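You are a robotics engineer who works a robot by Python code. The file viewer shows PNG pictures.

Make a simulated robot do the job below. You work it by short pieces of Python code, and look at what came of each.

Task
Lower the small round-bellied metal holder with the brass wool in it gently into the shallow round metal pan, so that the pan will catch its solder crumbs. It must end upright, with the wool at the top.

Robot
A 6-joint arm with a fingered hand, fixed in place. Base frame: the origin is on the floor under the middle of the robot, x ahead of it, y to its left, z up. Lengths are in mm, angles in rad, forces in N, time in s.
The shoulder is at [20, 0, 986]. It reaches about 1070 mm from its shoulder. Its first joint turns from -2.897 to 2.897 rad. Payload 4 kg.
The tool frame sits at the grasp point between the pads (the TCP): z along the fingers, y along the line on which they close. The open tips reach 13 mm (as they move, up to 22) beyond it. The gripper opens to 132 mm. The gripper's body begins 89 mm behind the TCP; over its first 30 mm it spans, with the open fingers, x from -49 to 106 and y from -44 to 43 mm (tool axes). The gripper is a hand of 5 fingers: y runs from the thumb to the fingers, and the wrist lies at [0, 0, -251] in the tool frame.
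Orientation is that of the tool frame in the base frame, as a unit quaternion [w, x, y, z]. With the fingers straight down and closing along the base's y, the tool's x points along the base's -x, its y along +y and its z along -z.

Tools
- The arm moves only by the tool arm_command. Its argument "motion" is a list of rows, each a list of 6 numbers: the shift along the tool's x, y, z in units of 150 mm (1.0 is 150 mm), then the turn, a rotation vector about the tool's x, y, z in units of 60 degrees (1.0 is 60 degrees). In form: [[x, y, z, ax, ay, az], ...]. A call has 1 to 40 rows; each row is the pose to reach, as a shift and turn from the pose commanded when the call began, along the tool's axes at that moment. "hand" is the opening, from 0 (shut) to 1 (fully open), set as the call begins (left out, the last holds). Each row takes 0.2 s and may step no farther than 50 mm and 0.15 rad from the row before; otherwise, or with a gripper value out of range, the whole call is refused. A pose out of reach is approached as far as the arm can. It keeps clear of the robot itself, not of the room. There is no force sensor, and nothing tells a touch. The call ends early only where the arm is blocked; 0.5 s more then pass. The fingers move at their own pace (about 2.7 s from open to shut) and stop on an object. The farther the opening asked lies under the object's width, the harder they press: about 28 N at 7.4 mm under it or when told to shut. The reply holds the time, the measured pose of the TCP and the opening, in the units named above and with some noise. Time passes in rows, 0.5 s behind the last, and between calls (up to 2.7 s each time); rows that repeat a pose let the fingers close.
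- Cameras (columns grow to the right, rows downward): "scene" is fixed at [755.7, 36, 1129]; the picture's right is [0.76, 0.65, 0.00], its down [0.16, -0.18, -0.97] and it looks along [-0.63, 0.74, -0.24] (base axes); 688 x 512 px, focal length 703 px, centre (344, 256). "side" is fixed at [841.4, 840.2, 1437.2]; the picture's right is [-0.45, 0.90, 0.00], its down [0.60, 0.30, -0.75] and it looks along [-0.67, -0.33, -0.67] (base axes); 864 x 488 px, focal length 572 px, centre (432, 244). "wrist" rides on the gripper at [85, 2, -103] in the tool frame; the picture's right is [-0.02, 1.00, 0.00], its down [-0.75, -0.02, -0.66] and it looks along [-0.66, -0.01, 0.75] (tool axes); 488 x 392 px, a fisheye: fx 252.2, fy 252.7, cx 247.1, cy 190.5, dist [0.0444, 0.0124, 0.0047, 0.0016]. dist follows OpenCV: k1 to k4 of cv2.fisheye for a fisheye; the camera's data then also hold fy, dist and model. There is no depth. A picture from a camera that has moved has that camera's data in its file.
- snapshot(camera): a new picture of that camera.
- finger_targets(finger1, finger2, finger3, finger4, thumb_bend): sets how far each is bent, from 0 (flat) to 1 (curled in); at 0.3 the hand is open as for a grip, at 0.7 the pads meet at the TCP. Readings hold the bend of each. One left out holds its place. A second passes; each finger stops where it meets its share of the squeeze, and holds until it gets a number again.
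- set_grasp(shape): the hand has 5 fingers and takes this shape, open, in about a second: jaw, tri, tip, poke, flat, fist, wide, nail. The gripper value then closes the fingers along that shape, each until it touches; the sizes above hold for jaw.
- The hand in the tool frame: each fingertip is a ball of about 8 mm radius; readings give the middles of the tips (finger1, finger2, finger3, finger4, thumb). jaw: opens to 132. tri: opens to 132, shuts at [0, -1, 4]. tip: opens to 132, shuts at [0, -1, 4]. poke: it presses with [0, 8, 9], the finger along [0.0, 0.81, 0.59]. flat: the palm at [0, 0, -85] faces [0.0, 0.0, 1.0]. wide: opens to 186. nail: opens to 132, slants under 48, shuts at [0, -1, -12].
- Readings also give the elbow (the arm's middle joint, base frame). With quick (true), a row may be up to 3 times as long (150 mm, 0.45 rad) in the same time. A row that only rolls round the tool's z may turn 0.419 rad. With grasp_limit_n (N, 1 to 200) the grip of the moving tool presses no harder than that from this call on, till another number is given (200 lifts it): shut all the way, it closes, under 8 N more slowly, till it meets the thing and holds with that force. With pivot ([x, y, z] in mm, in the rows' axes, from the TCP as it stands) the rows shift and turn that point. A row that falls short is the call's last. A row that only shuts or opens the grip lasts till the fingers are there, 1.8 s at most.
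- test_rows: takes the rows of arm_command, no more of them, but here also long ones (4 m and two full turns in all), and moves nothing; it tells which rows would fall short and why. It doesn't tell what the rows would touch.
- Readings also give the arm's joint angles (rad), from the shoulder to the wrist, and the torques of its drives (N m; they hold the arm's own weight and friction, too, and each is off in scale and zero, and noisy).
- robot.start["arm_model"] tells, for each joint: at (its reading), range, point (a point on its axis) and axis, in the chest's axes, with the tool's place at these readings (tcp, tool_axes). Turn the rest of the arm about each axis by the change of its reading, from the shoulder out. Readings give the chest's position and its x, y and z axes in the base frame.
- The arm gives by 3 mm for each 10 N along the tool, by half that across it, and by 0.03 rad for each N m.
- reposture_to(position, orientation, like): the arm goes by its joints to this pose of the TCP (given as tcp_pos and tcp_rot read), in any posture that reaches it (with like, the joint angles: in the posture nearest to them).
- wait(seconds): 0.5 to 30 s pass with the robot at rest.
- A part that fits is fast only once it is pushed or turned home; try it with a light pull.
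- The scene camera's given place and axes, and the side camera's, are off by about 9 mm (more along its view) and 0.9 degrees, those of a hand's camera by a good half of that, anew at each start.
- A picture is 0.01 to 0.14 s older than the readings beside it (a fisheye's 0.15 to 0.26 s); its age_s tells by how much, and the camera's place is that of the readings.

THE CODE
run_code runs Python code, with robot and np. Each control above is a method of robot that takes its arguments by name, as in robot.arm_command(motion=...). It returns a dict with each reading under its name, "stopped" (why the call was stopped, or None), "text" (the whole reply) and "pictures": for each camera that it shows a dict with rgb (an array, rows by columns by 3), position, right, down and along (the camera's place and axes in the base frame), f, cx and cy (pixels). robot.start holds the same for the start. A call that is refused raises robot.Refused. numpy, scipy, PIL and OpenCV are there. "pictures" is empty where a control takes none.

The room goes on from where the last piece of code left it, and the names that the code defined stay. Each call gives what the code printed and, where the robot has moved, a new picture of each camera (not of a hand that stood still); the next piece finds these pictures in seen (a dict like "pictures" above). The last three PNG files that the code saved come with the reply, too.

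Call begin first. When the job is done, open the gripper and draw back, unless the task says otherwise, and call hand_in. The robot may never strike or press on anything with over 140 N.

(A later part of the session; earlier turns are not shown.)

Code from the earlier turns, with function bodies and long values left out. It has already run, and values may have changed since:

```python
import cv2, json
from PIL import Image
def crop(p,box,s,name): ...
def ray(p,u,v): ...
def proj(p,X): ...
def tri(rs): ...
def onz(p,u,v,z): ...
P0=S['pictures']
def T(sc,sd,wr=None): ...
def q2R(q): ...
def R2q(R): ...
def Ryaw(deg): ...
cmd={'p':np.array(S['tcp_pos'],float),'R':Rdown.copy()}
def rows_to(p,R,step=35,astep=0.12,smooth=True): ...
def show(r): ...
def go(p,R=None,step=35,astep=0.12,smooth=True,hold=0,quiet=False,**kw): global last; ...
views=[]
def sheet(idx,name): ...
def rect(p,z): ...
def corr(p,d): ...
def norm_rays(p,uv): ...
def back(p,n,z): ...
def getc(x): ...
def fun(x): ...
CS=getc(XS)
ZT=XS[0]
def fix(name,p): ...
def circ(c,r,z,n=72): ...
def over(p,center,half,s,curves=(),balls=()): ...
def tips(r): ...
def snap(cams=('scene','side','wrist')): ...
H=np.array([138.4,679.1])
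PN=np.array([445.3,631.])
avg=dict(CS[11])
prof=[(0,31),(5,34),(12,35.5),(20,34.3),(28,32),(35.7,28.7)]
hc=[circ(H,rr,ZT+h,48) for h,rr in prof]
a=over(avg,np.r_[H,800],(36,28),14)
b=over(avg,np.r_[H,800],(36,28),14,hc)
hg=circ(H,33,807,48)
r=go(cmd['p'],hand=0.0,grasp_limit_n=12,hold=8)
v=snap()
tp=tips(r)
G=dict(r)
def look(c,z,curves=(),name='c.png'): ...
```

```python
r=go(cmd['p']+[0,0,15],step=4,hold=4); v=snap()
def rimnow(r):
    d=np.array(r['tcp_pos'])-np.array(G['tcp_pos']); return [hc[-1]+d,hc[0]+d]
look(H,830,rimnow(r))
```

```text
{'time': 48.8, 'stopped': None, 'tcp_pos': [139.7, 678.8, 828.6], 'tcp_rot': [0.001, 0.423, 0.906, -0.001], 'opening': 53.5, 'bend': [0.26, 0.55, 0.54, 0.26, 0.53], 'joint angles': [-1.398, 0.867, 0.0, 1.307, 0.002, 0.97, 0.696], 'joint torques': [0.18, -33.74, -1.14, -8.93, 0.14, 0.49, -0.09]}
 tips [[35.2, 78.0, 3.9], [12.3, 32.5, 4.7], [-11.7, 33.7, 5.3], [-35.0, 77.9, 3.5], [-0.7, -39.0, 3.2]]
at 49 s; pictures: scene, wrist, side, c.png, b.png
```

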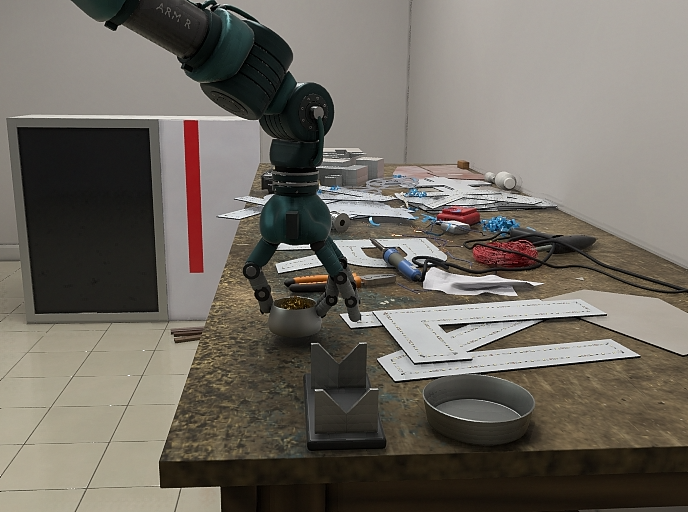

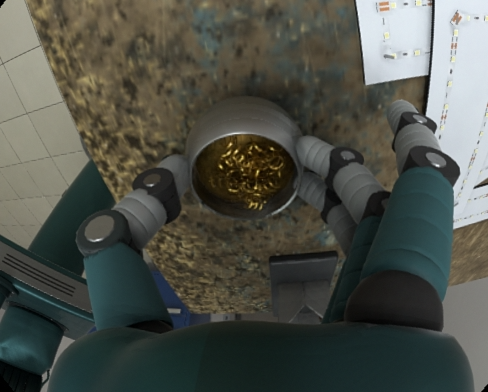

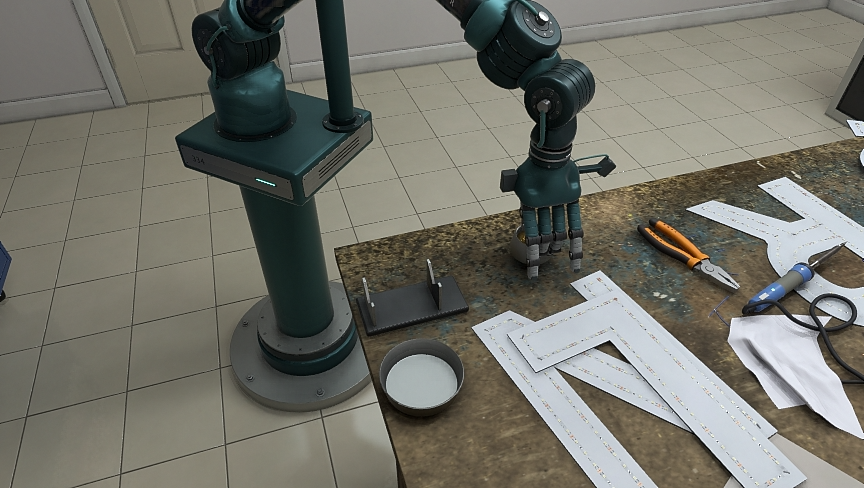

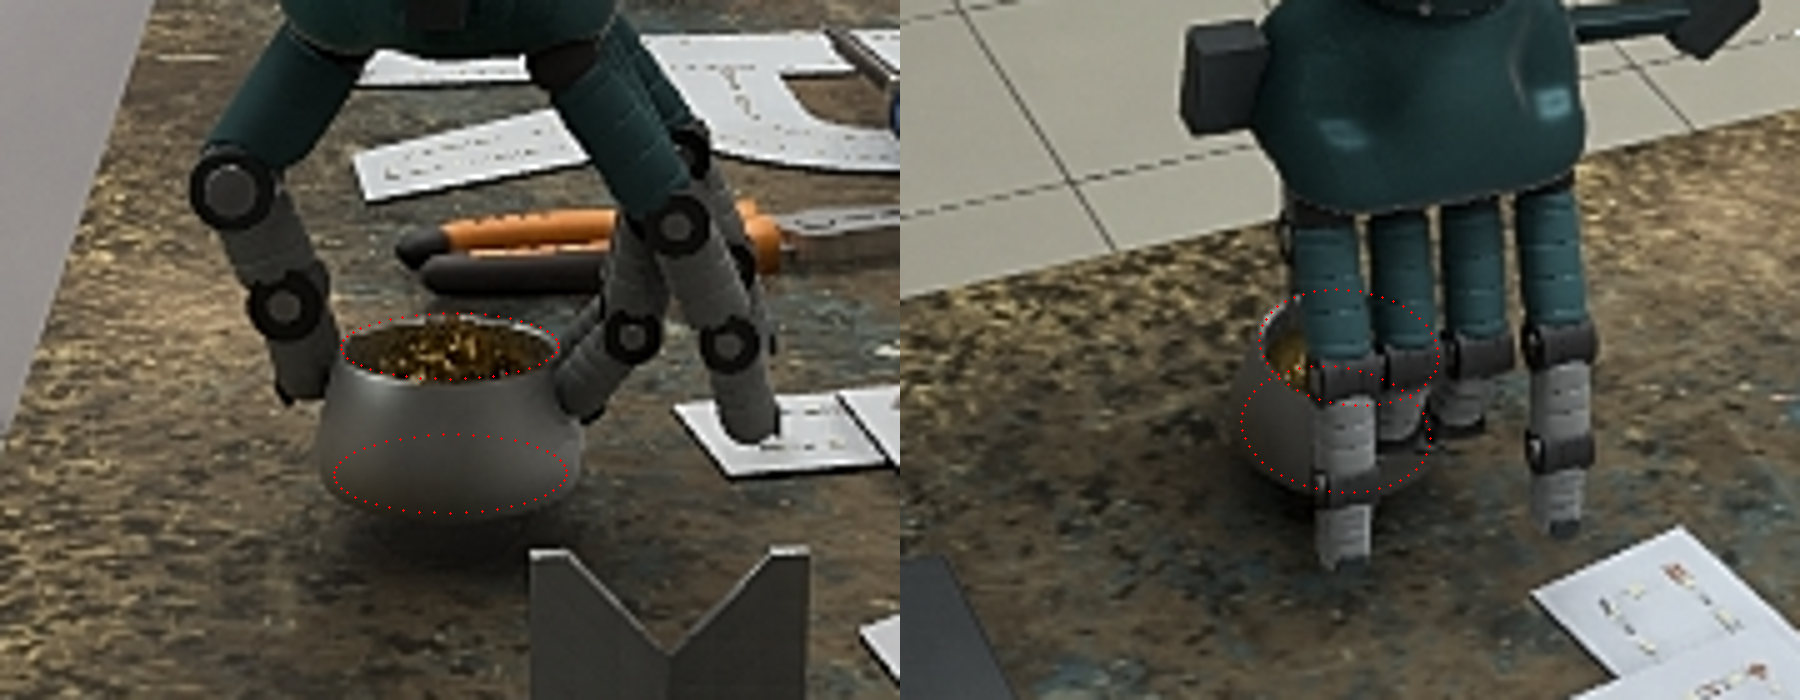

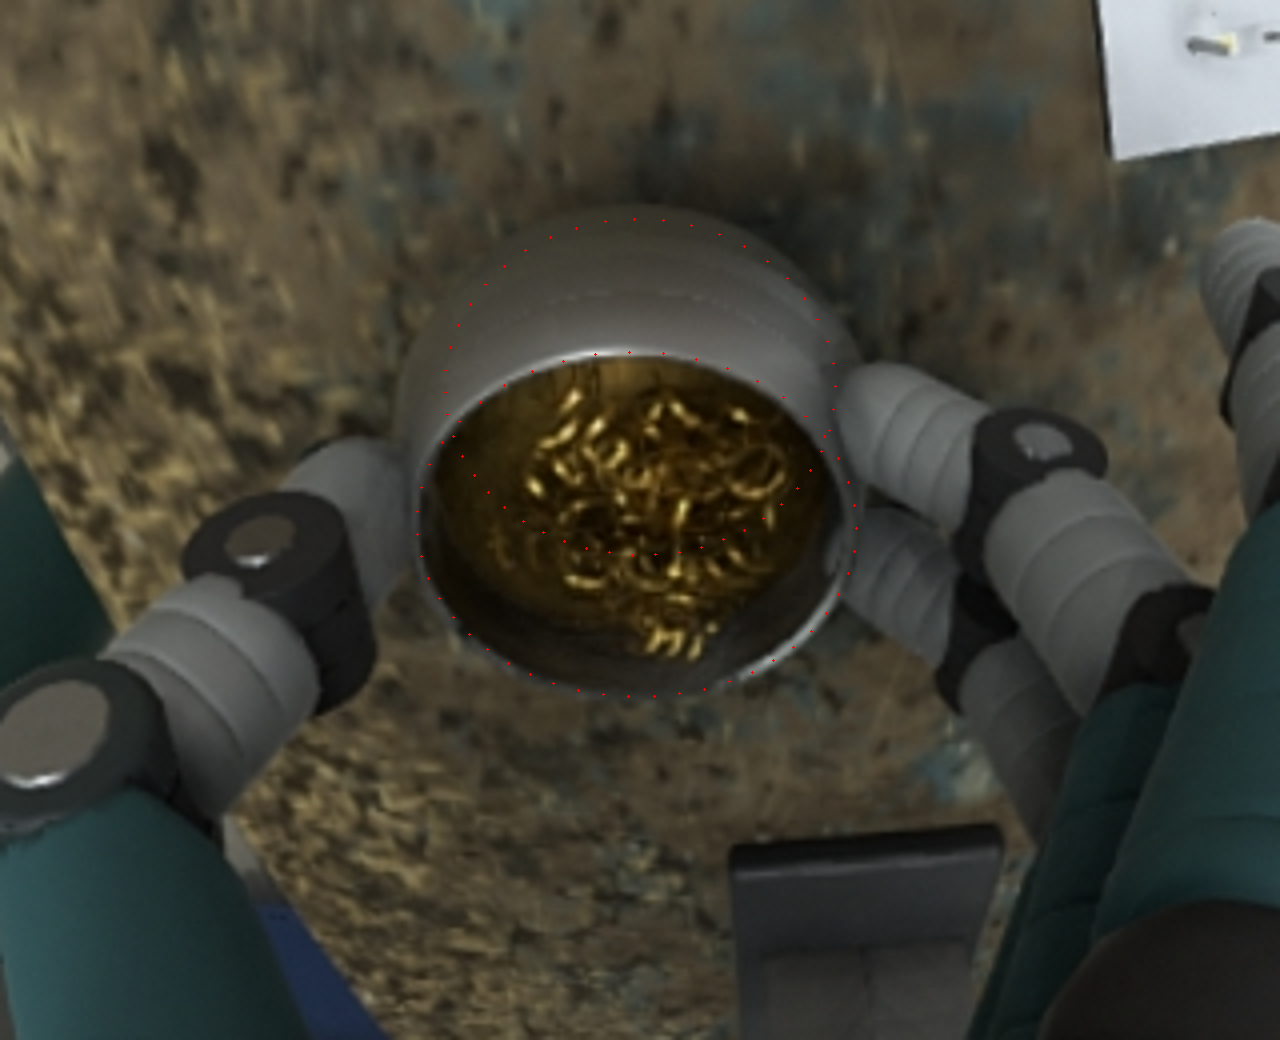

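```python
r=go([138.4,679.8,890],step=15,quiet=True)
r=go([445.3,632.5,890],step=22,quiet=True)
r=go([445.3,632.5,855],step=10,hold=3); v=snap()
pc=[circ(PN,55.5,808),circ(PN,48.3,784)]
look(PN,820,rimnow(r)+pc)
```

```text
{'time': 57.9, 'stopped': None, 'tcp_pos': [444.8, 632.9, 854.2], 'tcp_rot': [0.001, 0.423, 0.906, -0.001], 'opening': 52.8, 'bend': [0.27, 0.56, 0.54, 0.27, 0.53], 'joint angles': [-0.979, 1.033, 0.0, 0.869, 0.007, 1.243, 0.272], 'joint torques': [0.05, -37.37, -1.27, -10.08, 0.25, 0.26, -0.08]}
 tips [[35.3, 77.0, 4.4], [12.3, 32.5, 4.7], [-11.4, 33.7, 6.9], [-35.5, 76.6, 3.8], [0.1, -38.2, 3.2]]
at 58 s; pictures: scene, wrist, side, c.png, b.png
```

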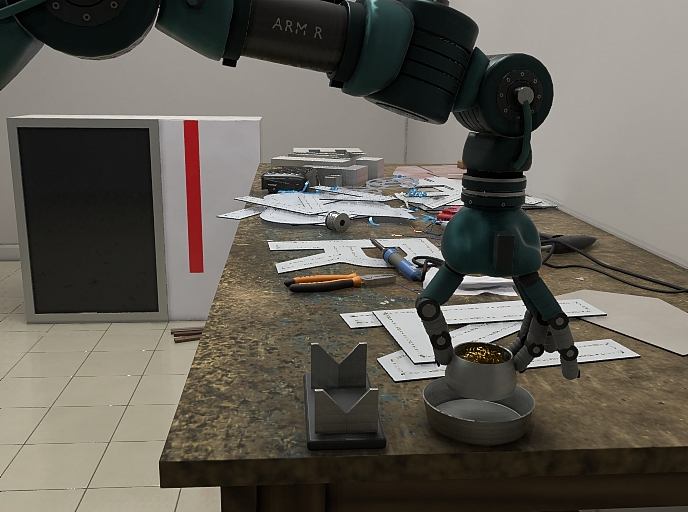

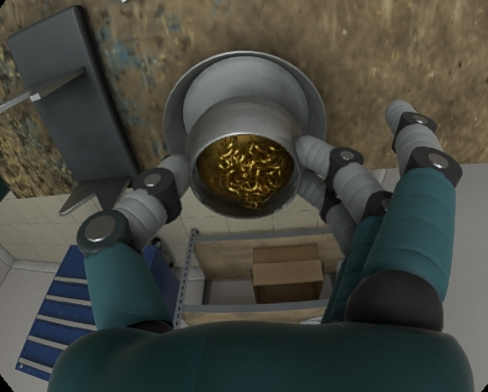

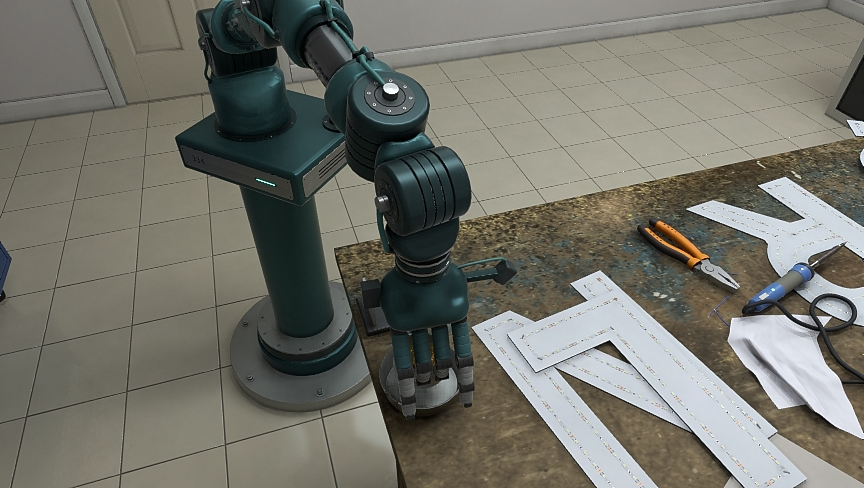

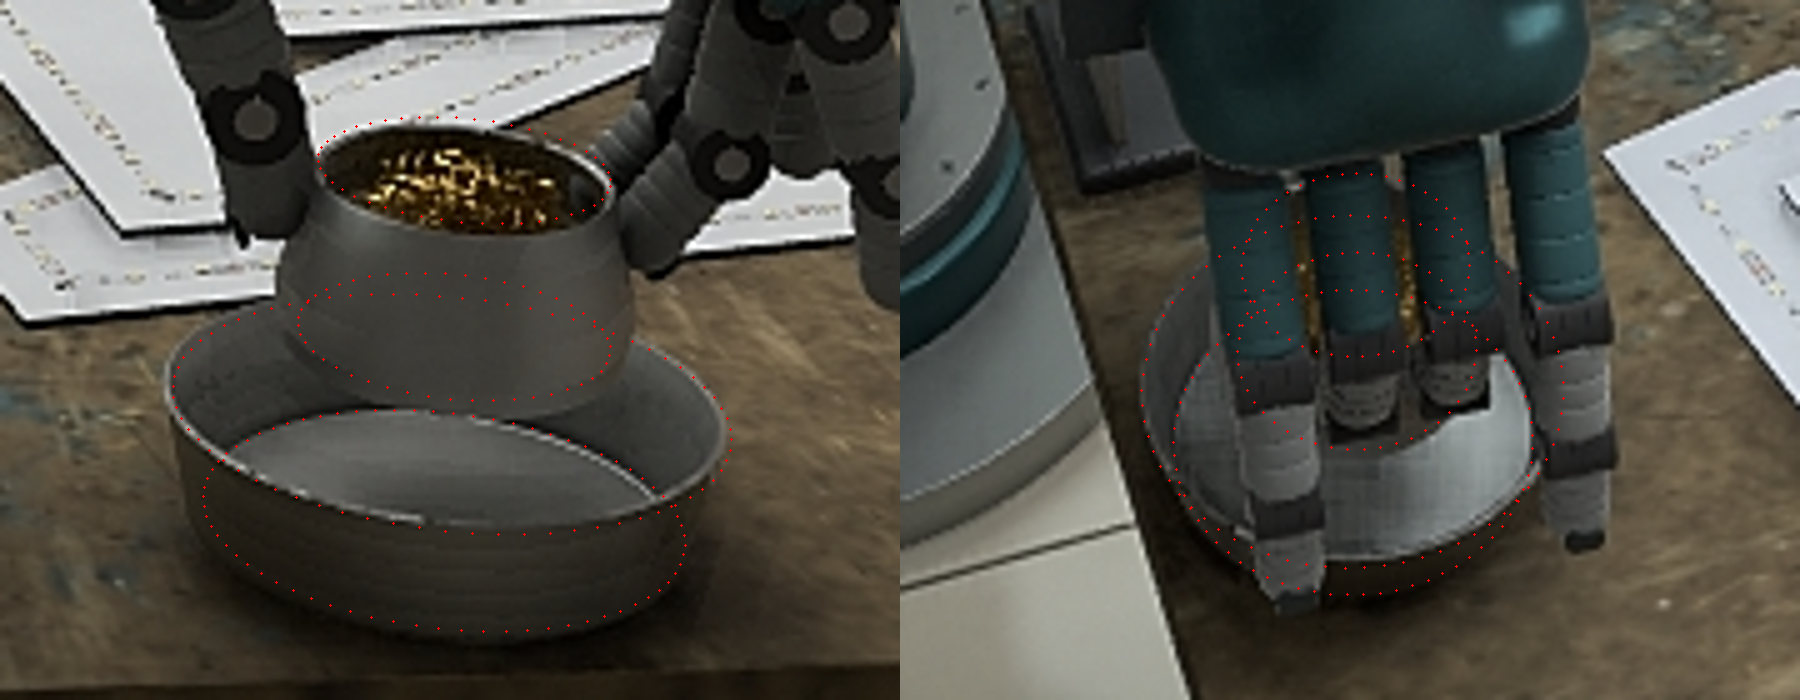

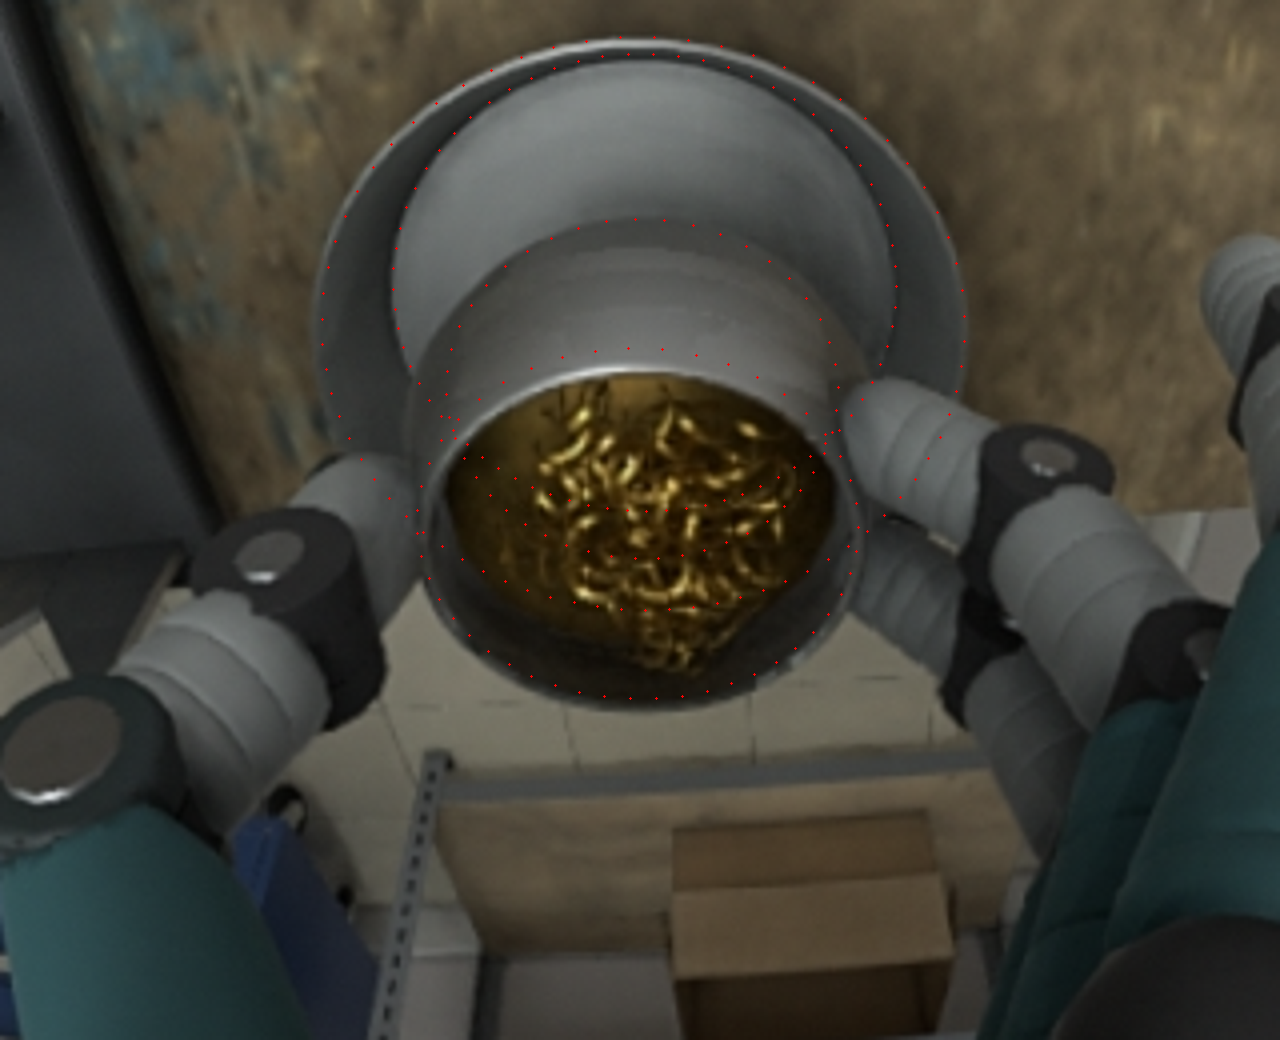

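```python
r=go([445.8,632.0,823],step=6,hold=3); v=snap()
look(PN,810,rimnow(r)+pc)
```

```text
{'time': 60.6, 'stopped': None, 'tcp_pos': [444.0, 632.9, 822.7], 'tcp_rot': [0.001, 0.423, 0.906, -0.001], 'opening': 52.8, 'bend': [0.27, 0.56, 0.54, 0.27, 0.53], 'joint angles': [-0.981, 1.059, 0.0, 0.902, 0.007, 1.183, 0.274], 'joint torques': [-0.27, -39.0, -0.97, -9.77, 0.14, 0.24, 0.01]}
 tips [[35.3, 77.0, 4.4], [12.3, 32.5, 4.7], [-11.4, 33.7, 6.9], [-35.5, 76.6, 3.8], [0.1, -38.2, 3.2]]
at 61 s; pictures: scene, wrist, side, c.png, b.png
```

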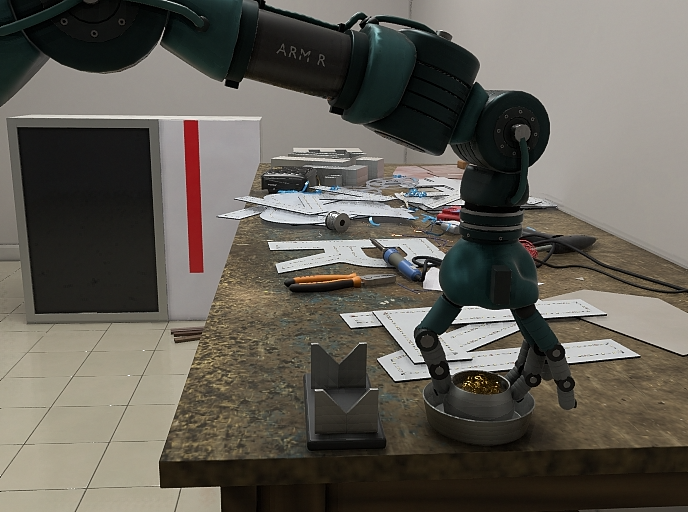

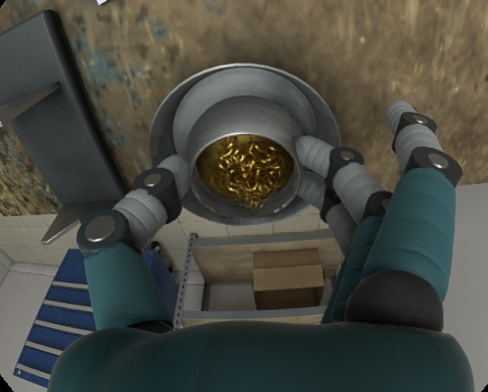

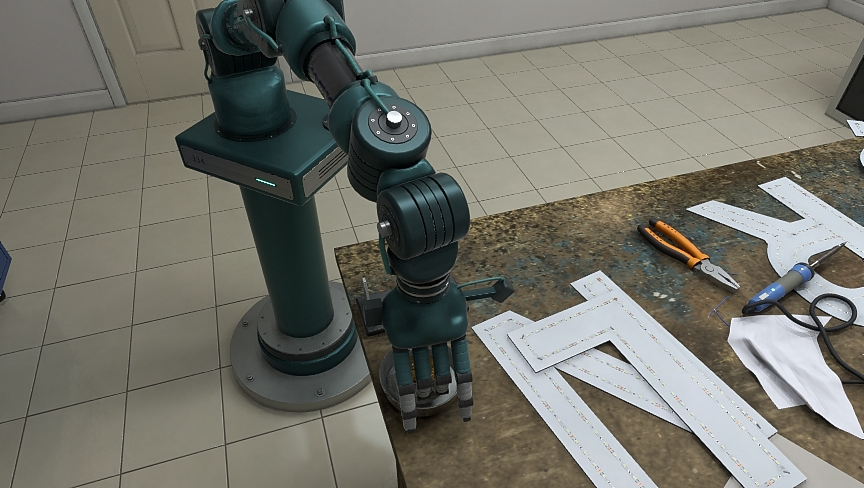

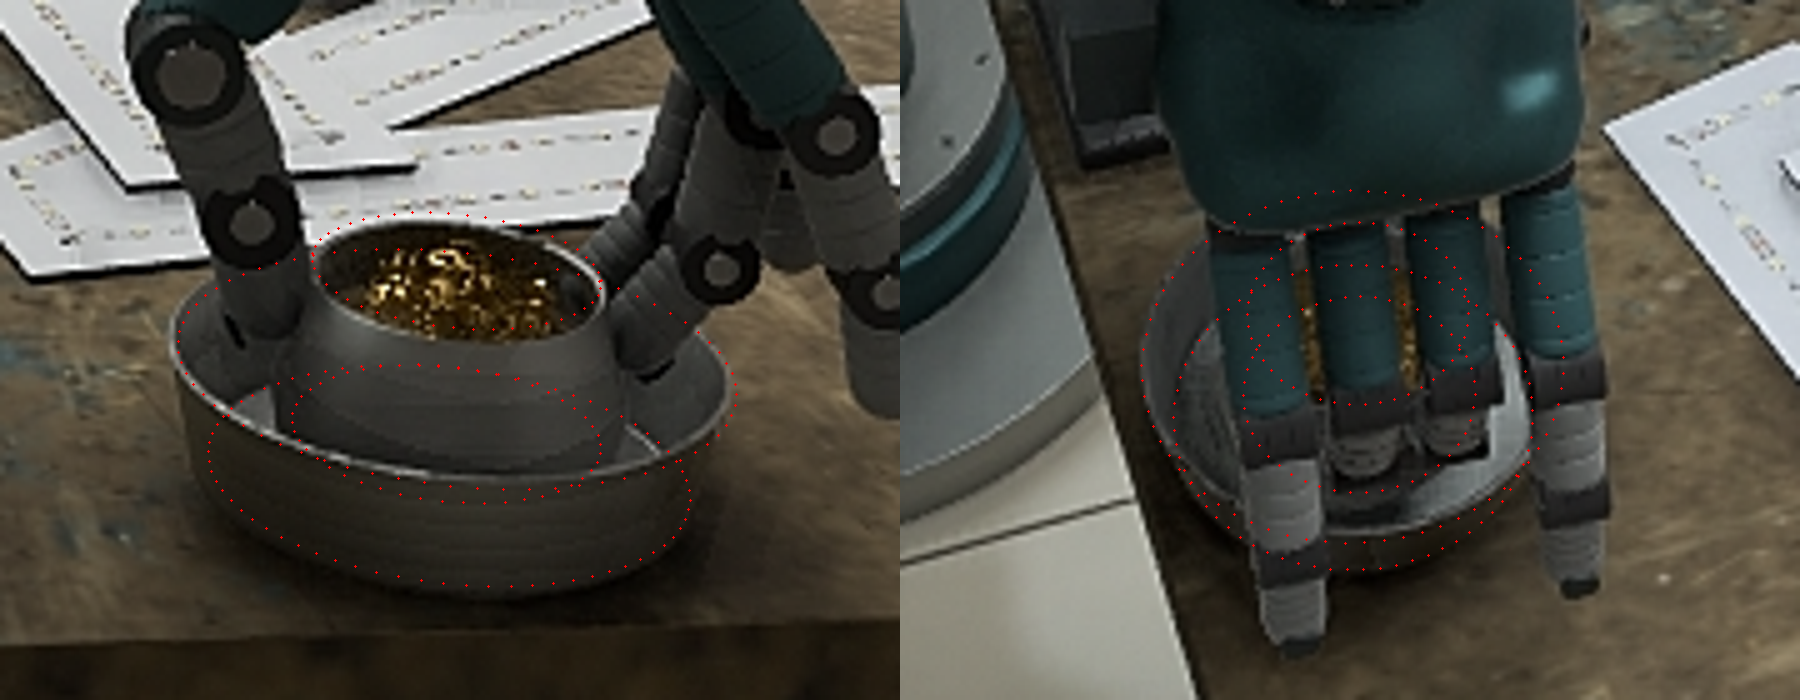

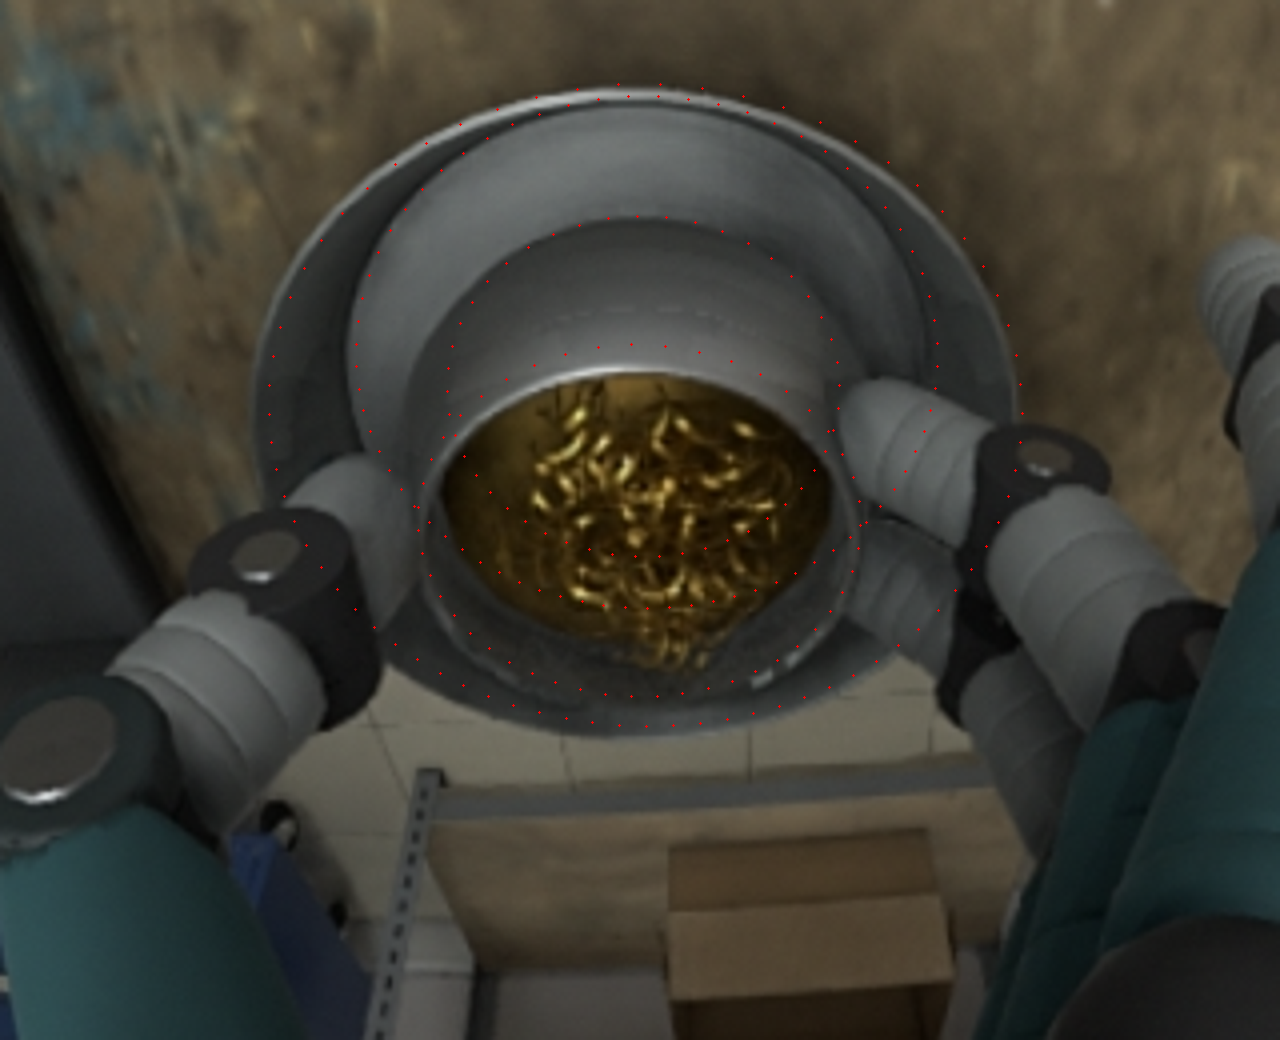

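```python
def shift(a,b,box):
    ga=cv2.cvtColor(a,cv2.COLOR_RGB2GRAY).astype(np.float32);gb=cv2.cvtColor(b,cv2.COLOR_RGB2GRAY).astype(np.float32)
    x1,y1,x2,y2=box;t=ga[y1:y2,x1:x2]
    m=cv2.matchTemplate(gb[y1-15:y2+15,x1-15:x2+15],t,cv2.TM_CCOEFF_NORMED);_,_,_,l=cv2.minMaxLoc(m)
    W=np.array([[1,0,x1+l[0]-15],[0,1,y1+l[1]-15]],np.float32)
    try: _,W=cv2.findTransformECC(t,gb,W,cv2.MOTION_TRANSLATION,(3,50,1e-5),None,3)
    except Exception as e: pass
    return np.round([W[0,2]-x1,W[1,2]-y1],2)
ref=views[-1]
for z in (819,817.5,816,814.8):
    r=go([445.8,632.0,z],step=1.5,smooth=False,hold=2,quiet=True); v=snap()
    print(z,r['tcp_pos'],r['joint torques'],r['opening'])
    print('   holder',shift(ref['scene']['rgb'],v['scene']['rgb'],(458,374,502,398)),'hand',shift(ref['scene']['rgb'],v['scene']['rgb'],(462,200,520,290)),'wrist wool',shift(ref['wrist']['rgb'],v['wrist']['rgb'],(215,130,280,200)),'pan',shift(ref['scene']['rgb'],v['scene']['rgb'],(440,425,520,448)))
look(PN,810,rimnow(r)+pc)
```

```text
819 [445.2, 632.4, 818.5] [-0.33, -38.12, -2.45, -8.75, 0.26, 0.3, -0.14] 52.8
   holder [-0.22  3.59] hand [-0.71  4.1 ] wrist wool [-0.14 -0.12] pan [0.1  0.03]
817.5 [445.7, 630.8, 818.2] [0.39, -35.1, -2.02, -8.64, 0.32, 0.37, -0.04] 52.8
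   holder [0.1  4.09] hand [-0.66  4.73] wrist wool [-0.26 -0.04] pan [0.13 0.1 ]
816 [446.1, 630.6, 817.9] [1.27, -34.0, -0.53, -7.47, 0.31, 0.41, -0.15] 52.3
   holder [0.24 4.44] hand [-0.61  5.17] wrist wool [-0.38  0.24] pan [0.26 0.14]
814.8 [446.1, 631.0, 817.8] [0.49, -31.07, -1.77, -7.7, 0.25, 0.19, -0.07] 52.3
   holder [0.27 4.34] hand [-0.53  5.22] wrist wool [-0.56  0.31] pan [0.26 0.08]
at 64 s; pictures: scene, wrist, side, c.png, b.png
```

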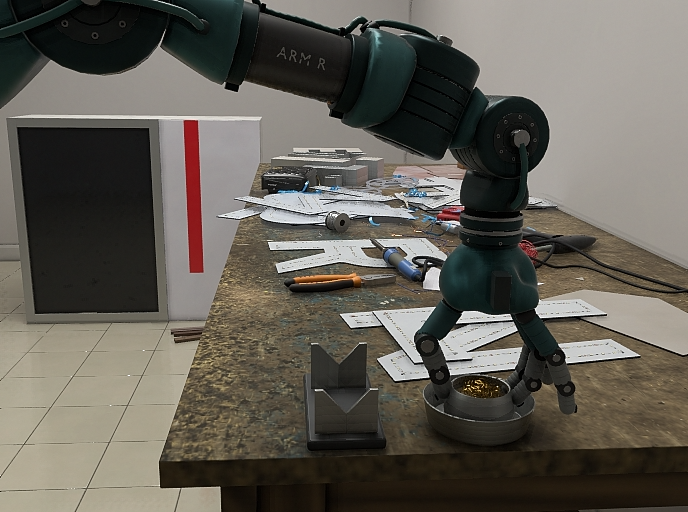

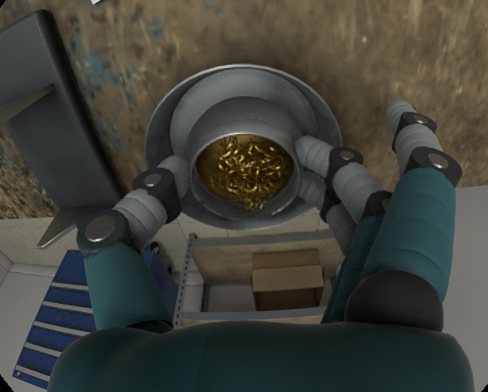

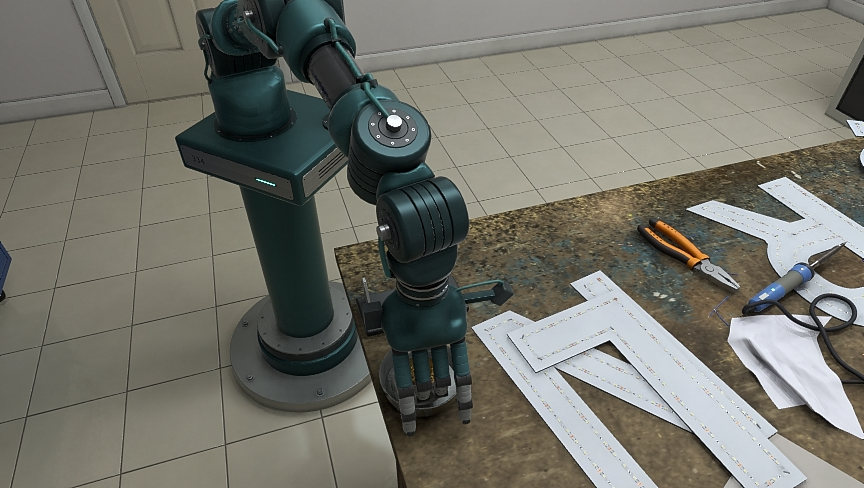

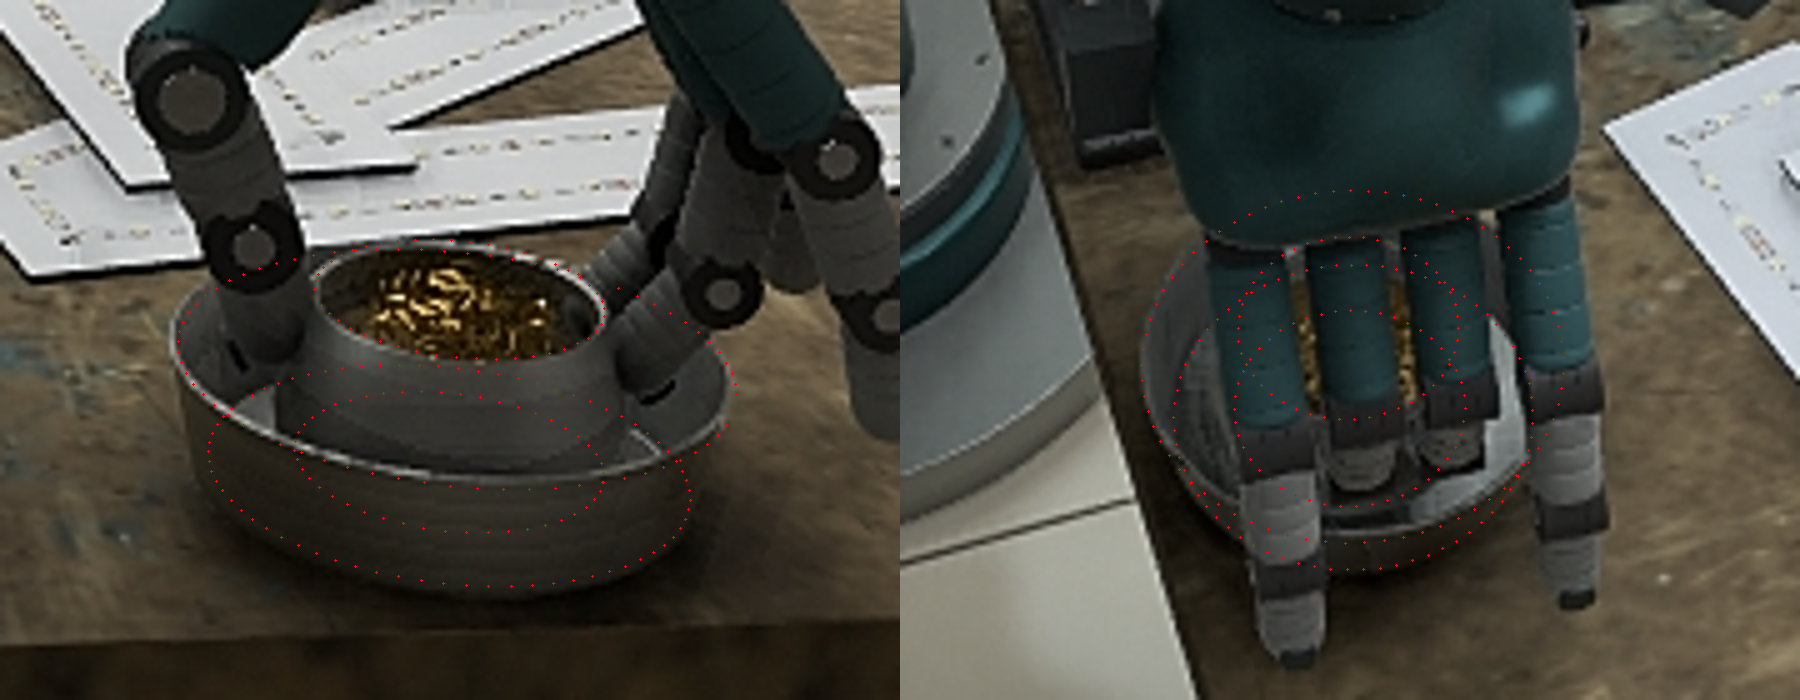

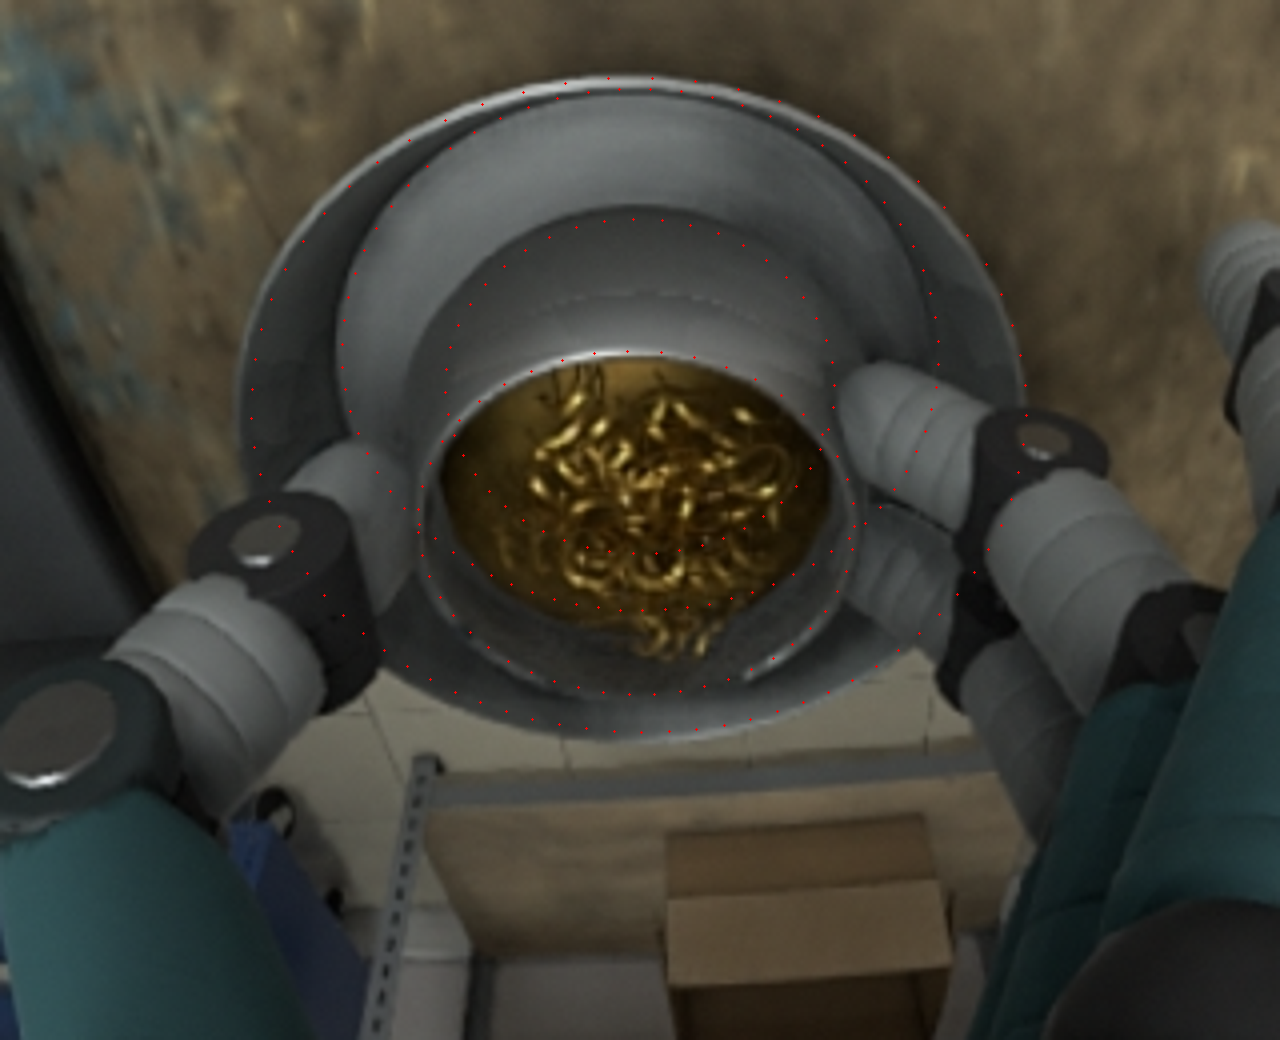

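```python
r=go([445.8,631.8,817.3],step=1.5,smooth=False,hold=2)
r=go(cmd['p'],hand=0.51,hold=7); v=snap()
print('   holder',shift(ref['scene']['rgb'],v['scene']['rgb'],(458,374,502,398)),'pan',shift(ref['scene']['rgb'],v['scene']['rgb'],(440,425,520,448)))
look(PN,810)
```

```text
{'time': 64.7, 'stopped': None, 'tcp_pos': [446.1, 631.0, 818.1], 'tcp_rot': [0.002, 0.421, 0.907, 0.0], 'opening': 52.5, 'bend': [0.27, 0.56, 0.54, 0.27, 0.53], 'joint angles': [-0.979, 1.063, 0.0, 0.908, 0.009, 1.171, 0.272], 'joint torques': [0.28, -33.66, -1.16, -8.8, 0.16, 0.28, 0.01]}
 tips [[35.3, 77.0, 4.4], [12.3, 32.5, 4.7], [-12.1, 34.0, 5.7], [-35.5, 76.6, 3.8], [0.1, -38.2, 3.2]]
{'time': 67.4, 'stopped': None, 'tcp_pos': [444.8, 631.4, 816.2], 'tcp_rot': [0.0, 0.422, 0.907, -0.002], 'opening': 66.5, 'bend': [0.01, 0.5, 0.5, 0.01, 0.5], 'joint angles': [-0.979, 1.066, 0.0, 0.904, 0.005, 1.175, 0.274], 'joint torques': [0.14, -36.12, -1.59, -9.98, 0.02, 0.0, 0.16]}
 tips [[34.7, 102.1, -12.2], [11.7, 40.6, 4.7], [-12.4, 42.3, 5.7], [-34.8, 102.4, -12.1], [-0.2, -43.8, 2.5]]
   holder [1.38 4.15] pan [ 1.25 -0.21]
at 67 s; pictures: scene, wrist, side, c.png, b.png
```

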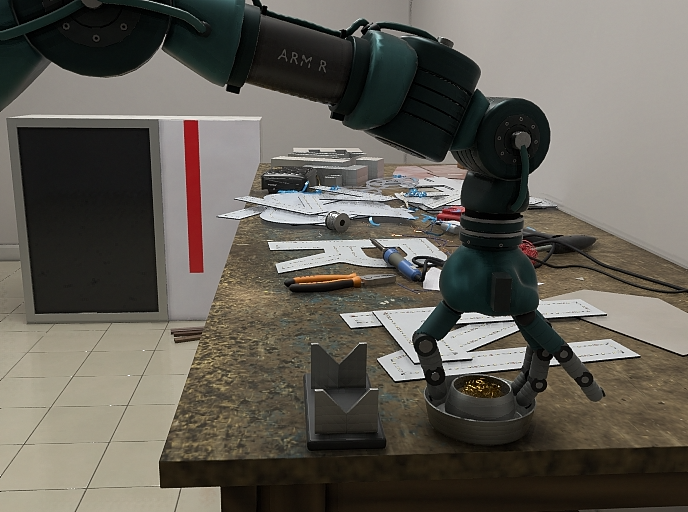

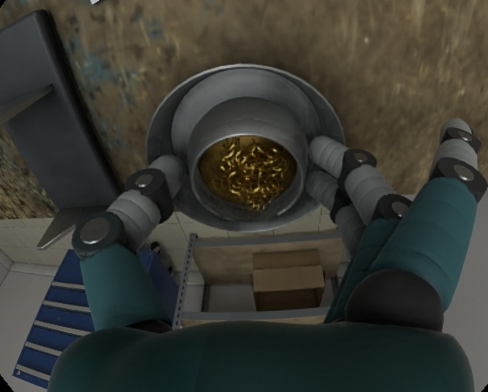

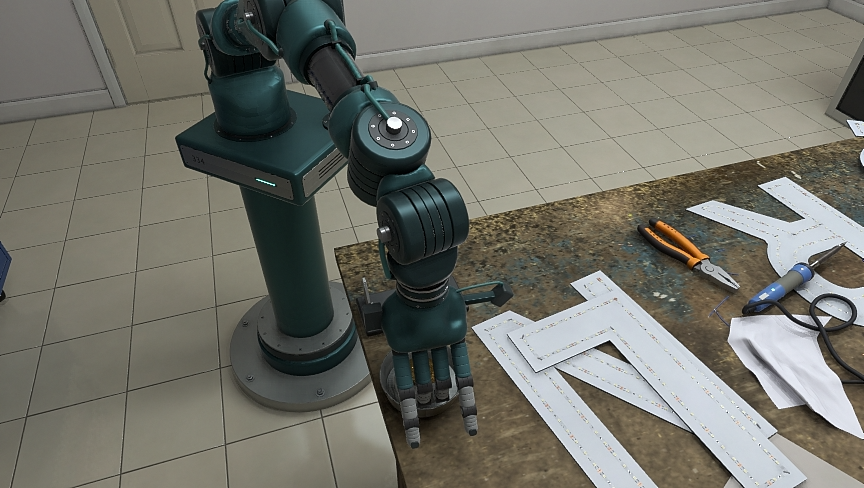

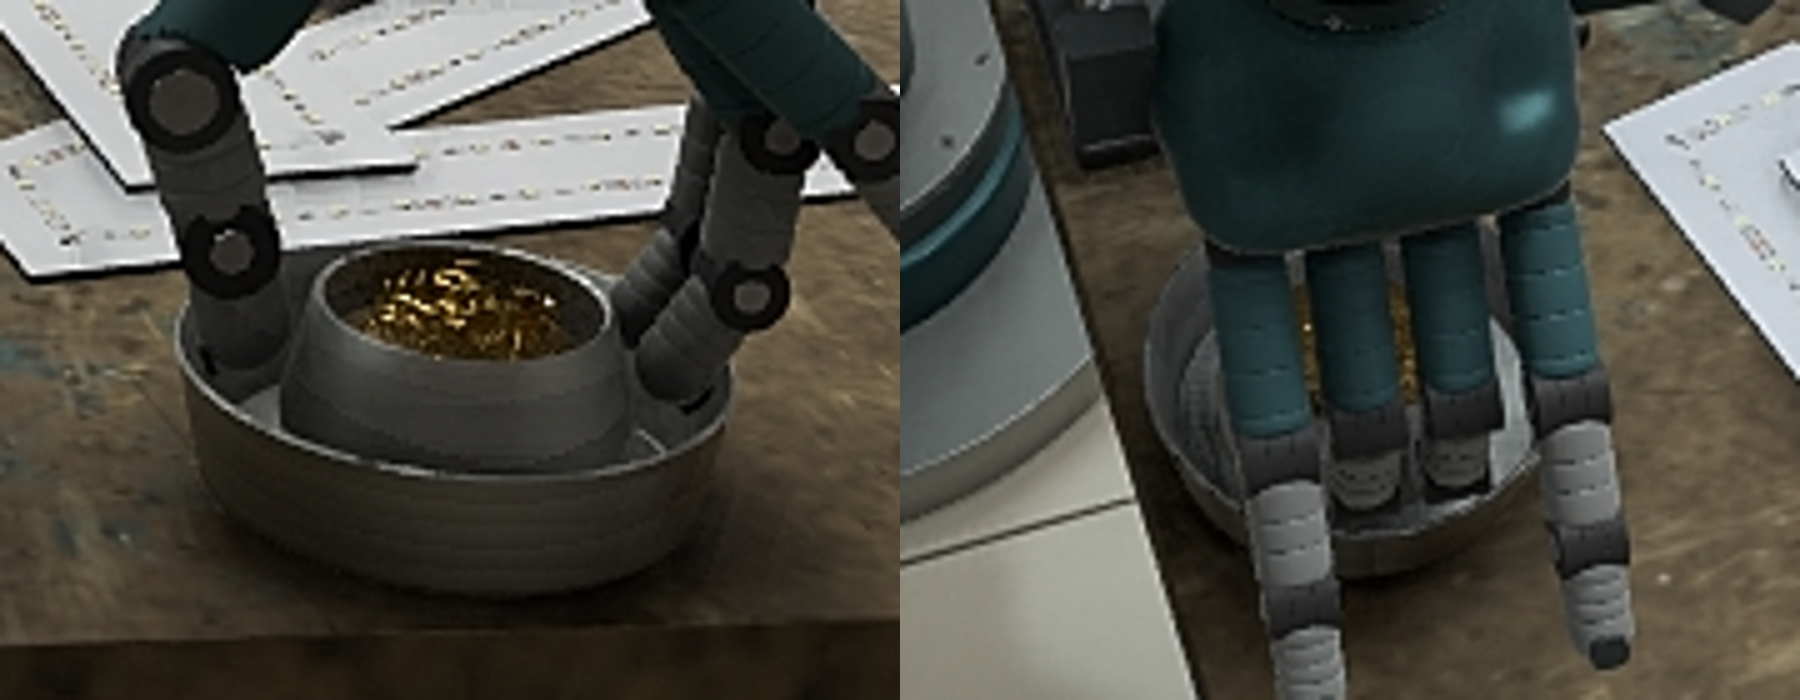

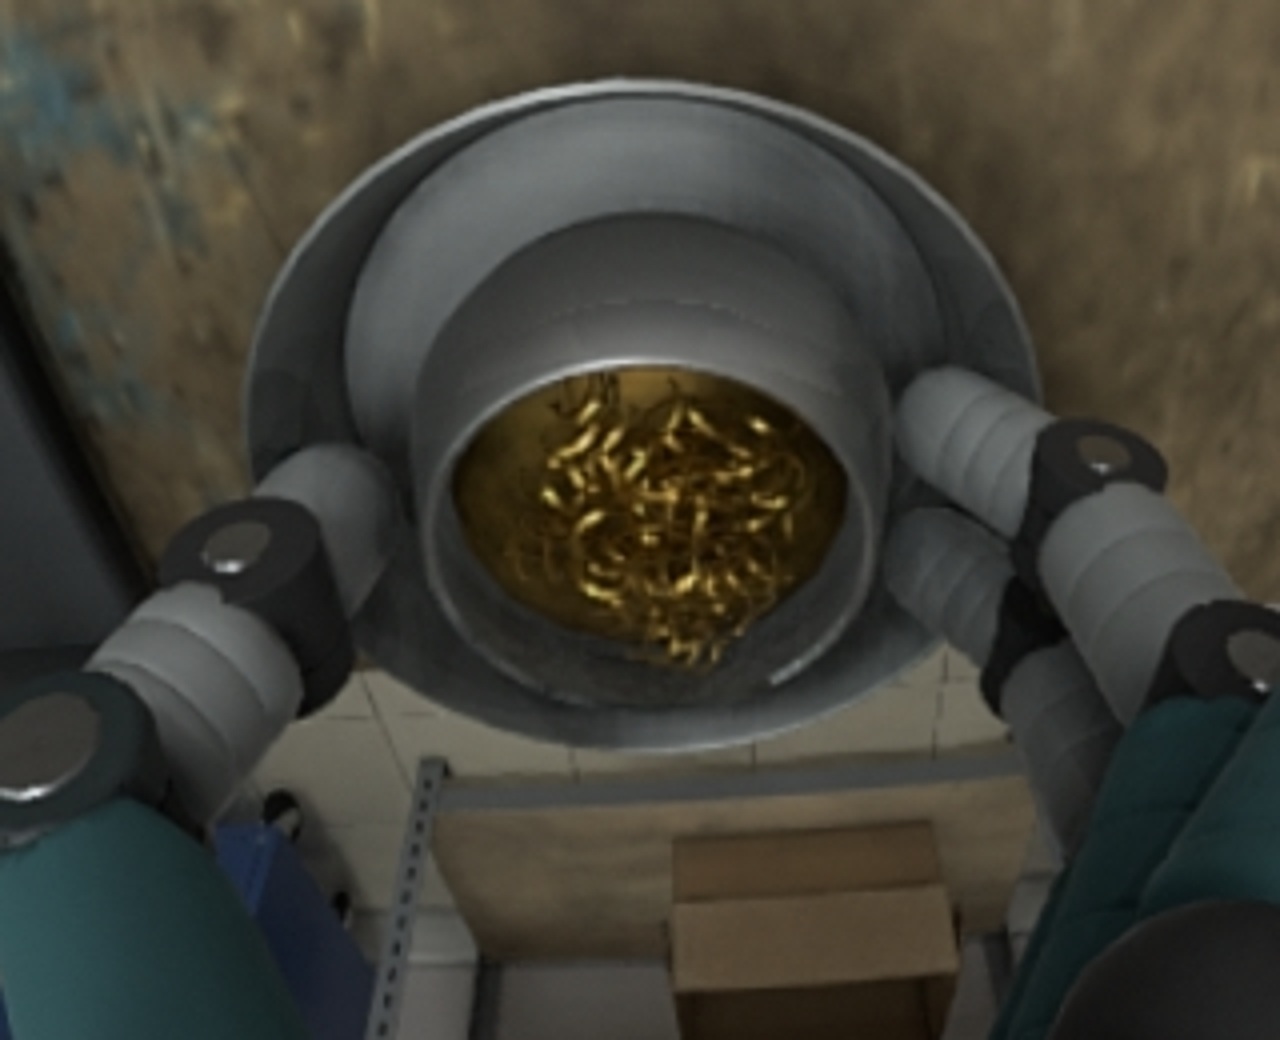

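```python
r=go(cmd['p']+[0,0,25],step=4,quiet=True)
r=go(cmd['p']+[0,0,90],step=20,quiet=True)
r=go([400,670,1030],step=25,hand=1.0,hold=3)
r=robot.wait(seconds=2); v=snap()
print('pan',shift(P0['scene']['rgb'],v['scene']['rgb'],(440,425,520,448)),'stand',shift(P0['scene']['rgb'],v['scene']['rgb'],(305,385,385,450)))
Image.fromarray(np.hstack([over(fix(k,v[k]),np.r_[PN,800],(75,60),5) for k in('scene','side')]+[over(fix('wrist',v['wrist']),np.r_[PN,800],(50,50),6)])).save('c.png')
d=np.abs(v['side']['rgb'].astype(int)-P0['side']['rgb']).max(2);e=np.abs(v['scene']['rgb'].astype(int)-P0['scene']['rgb']).max(2)
Image.fromarray(np.clip(np.hstack([d,e[:488]])*2,0,255).astype(np.uint8)).save('b.png')
```

```text
{'time': 73.9, 'stopped': None, 'tcp_pos': [408.7, 661.7, 1013.8], 'tcp_rot': [0.0, 0.422, 0.907, 0.001], 'opening': 132.0, 'bend': [0.01, 0.3, 0.3, 0.01, 0.25], 'joint angles': [-1.042, 1.126, 0.0, 0.218, -0.003, 1.798, 0.344], 'joint torques': [0.54, -36.71, -0.98, -9.22, 0.41, 0.45, -0.04]}
 tips [[34.7, 102.1, -12.2], [11.6, 73.8, 5.1], [-11.6, 74.3, 5.7], [-34.8, 102.4, -12.1], [0.4, -77.1, 3.3]]
pan [ 2.04 -0.3 ] stand [-0.02  0.01]
at 76 s; pictures: scene, wrist, side, b.png
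```

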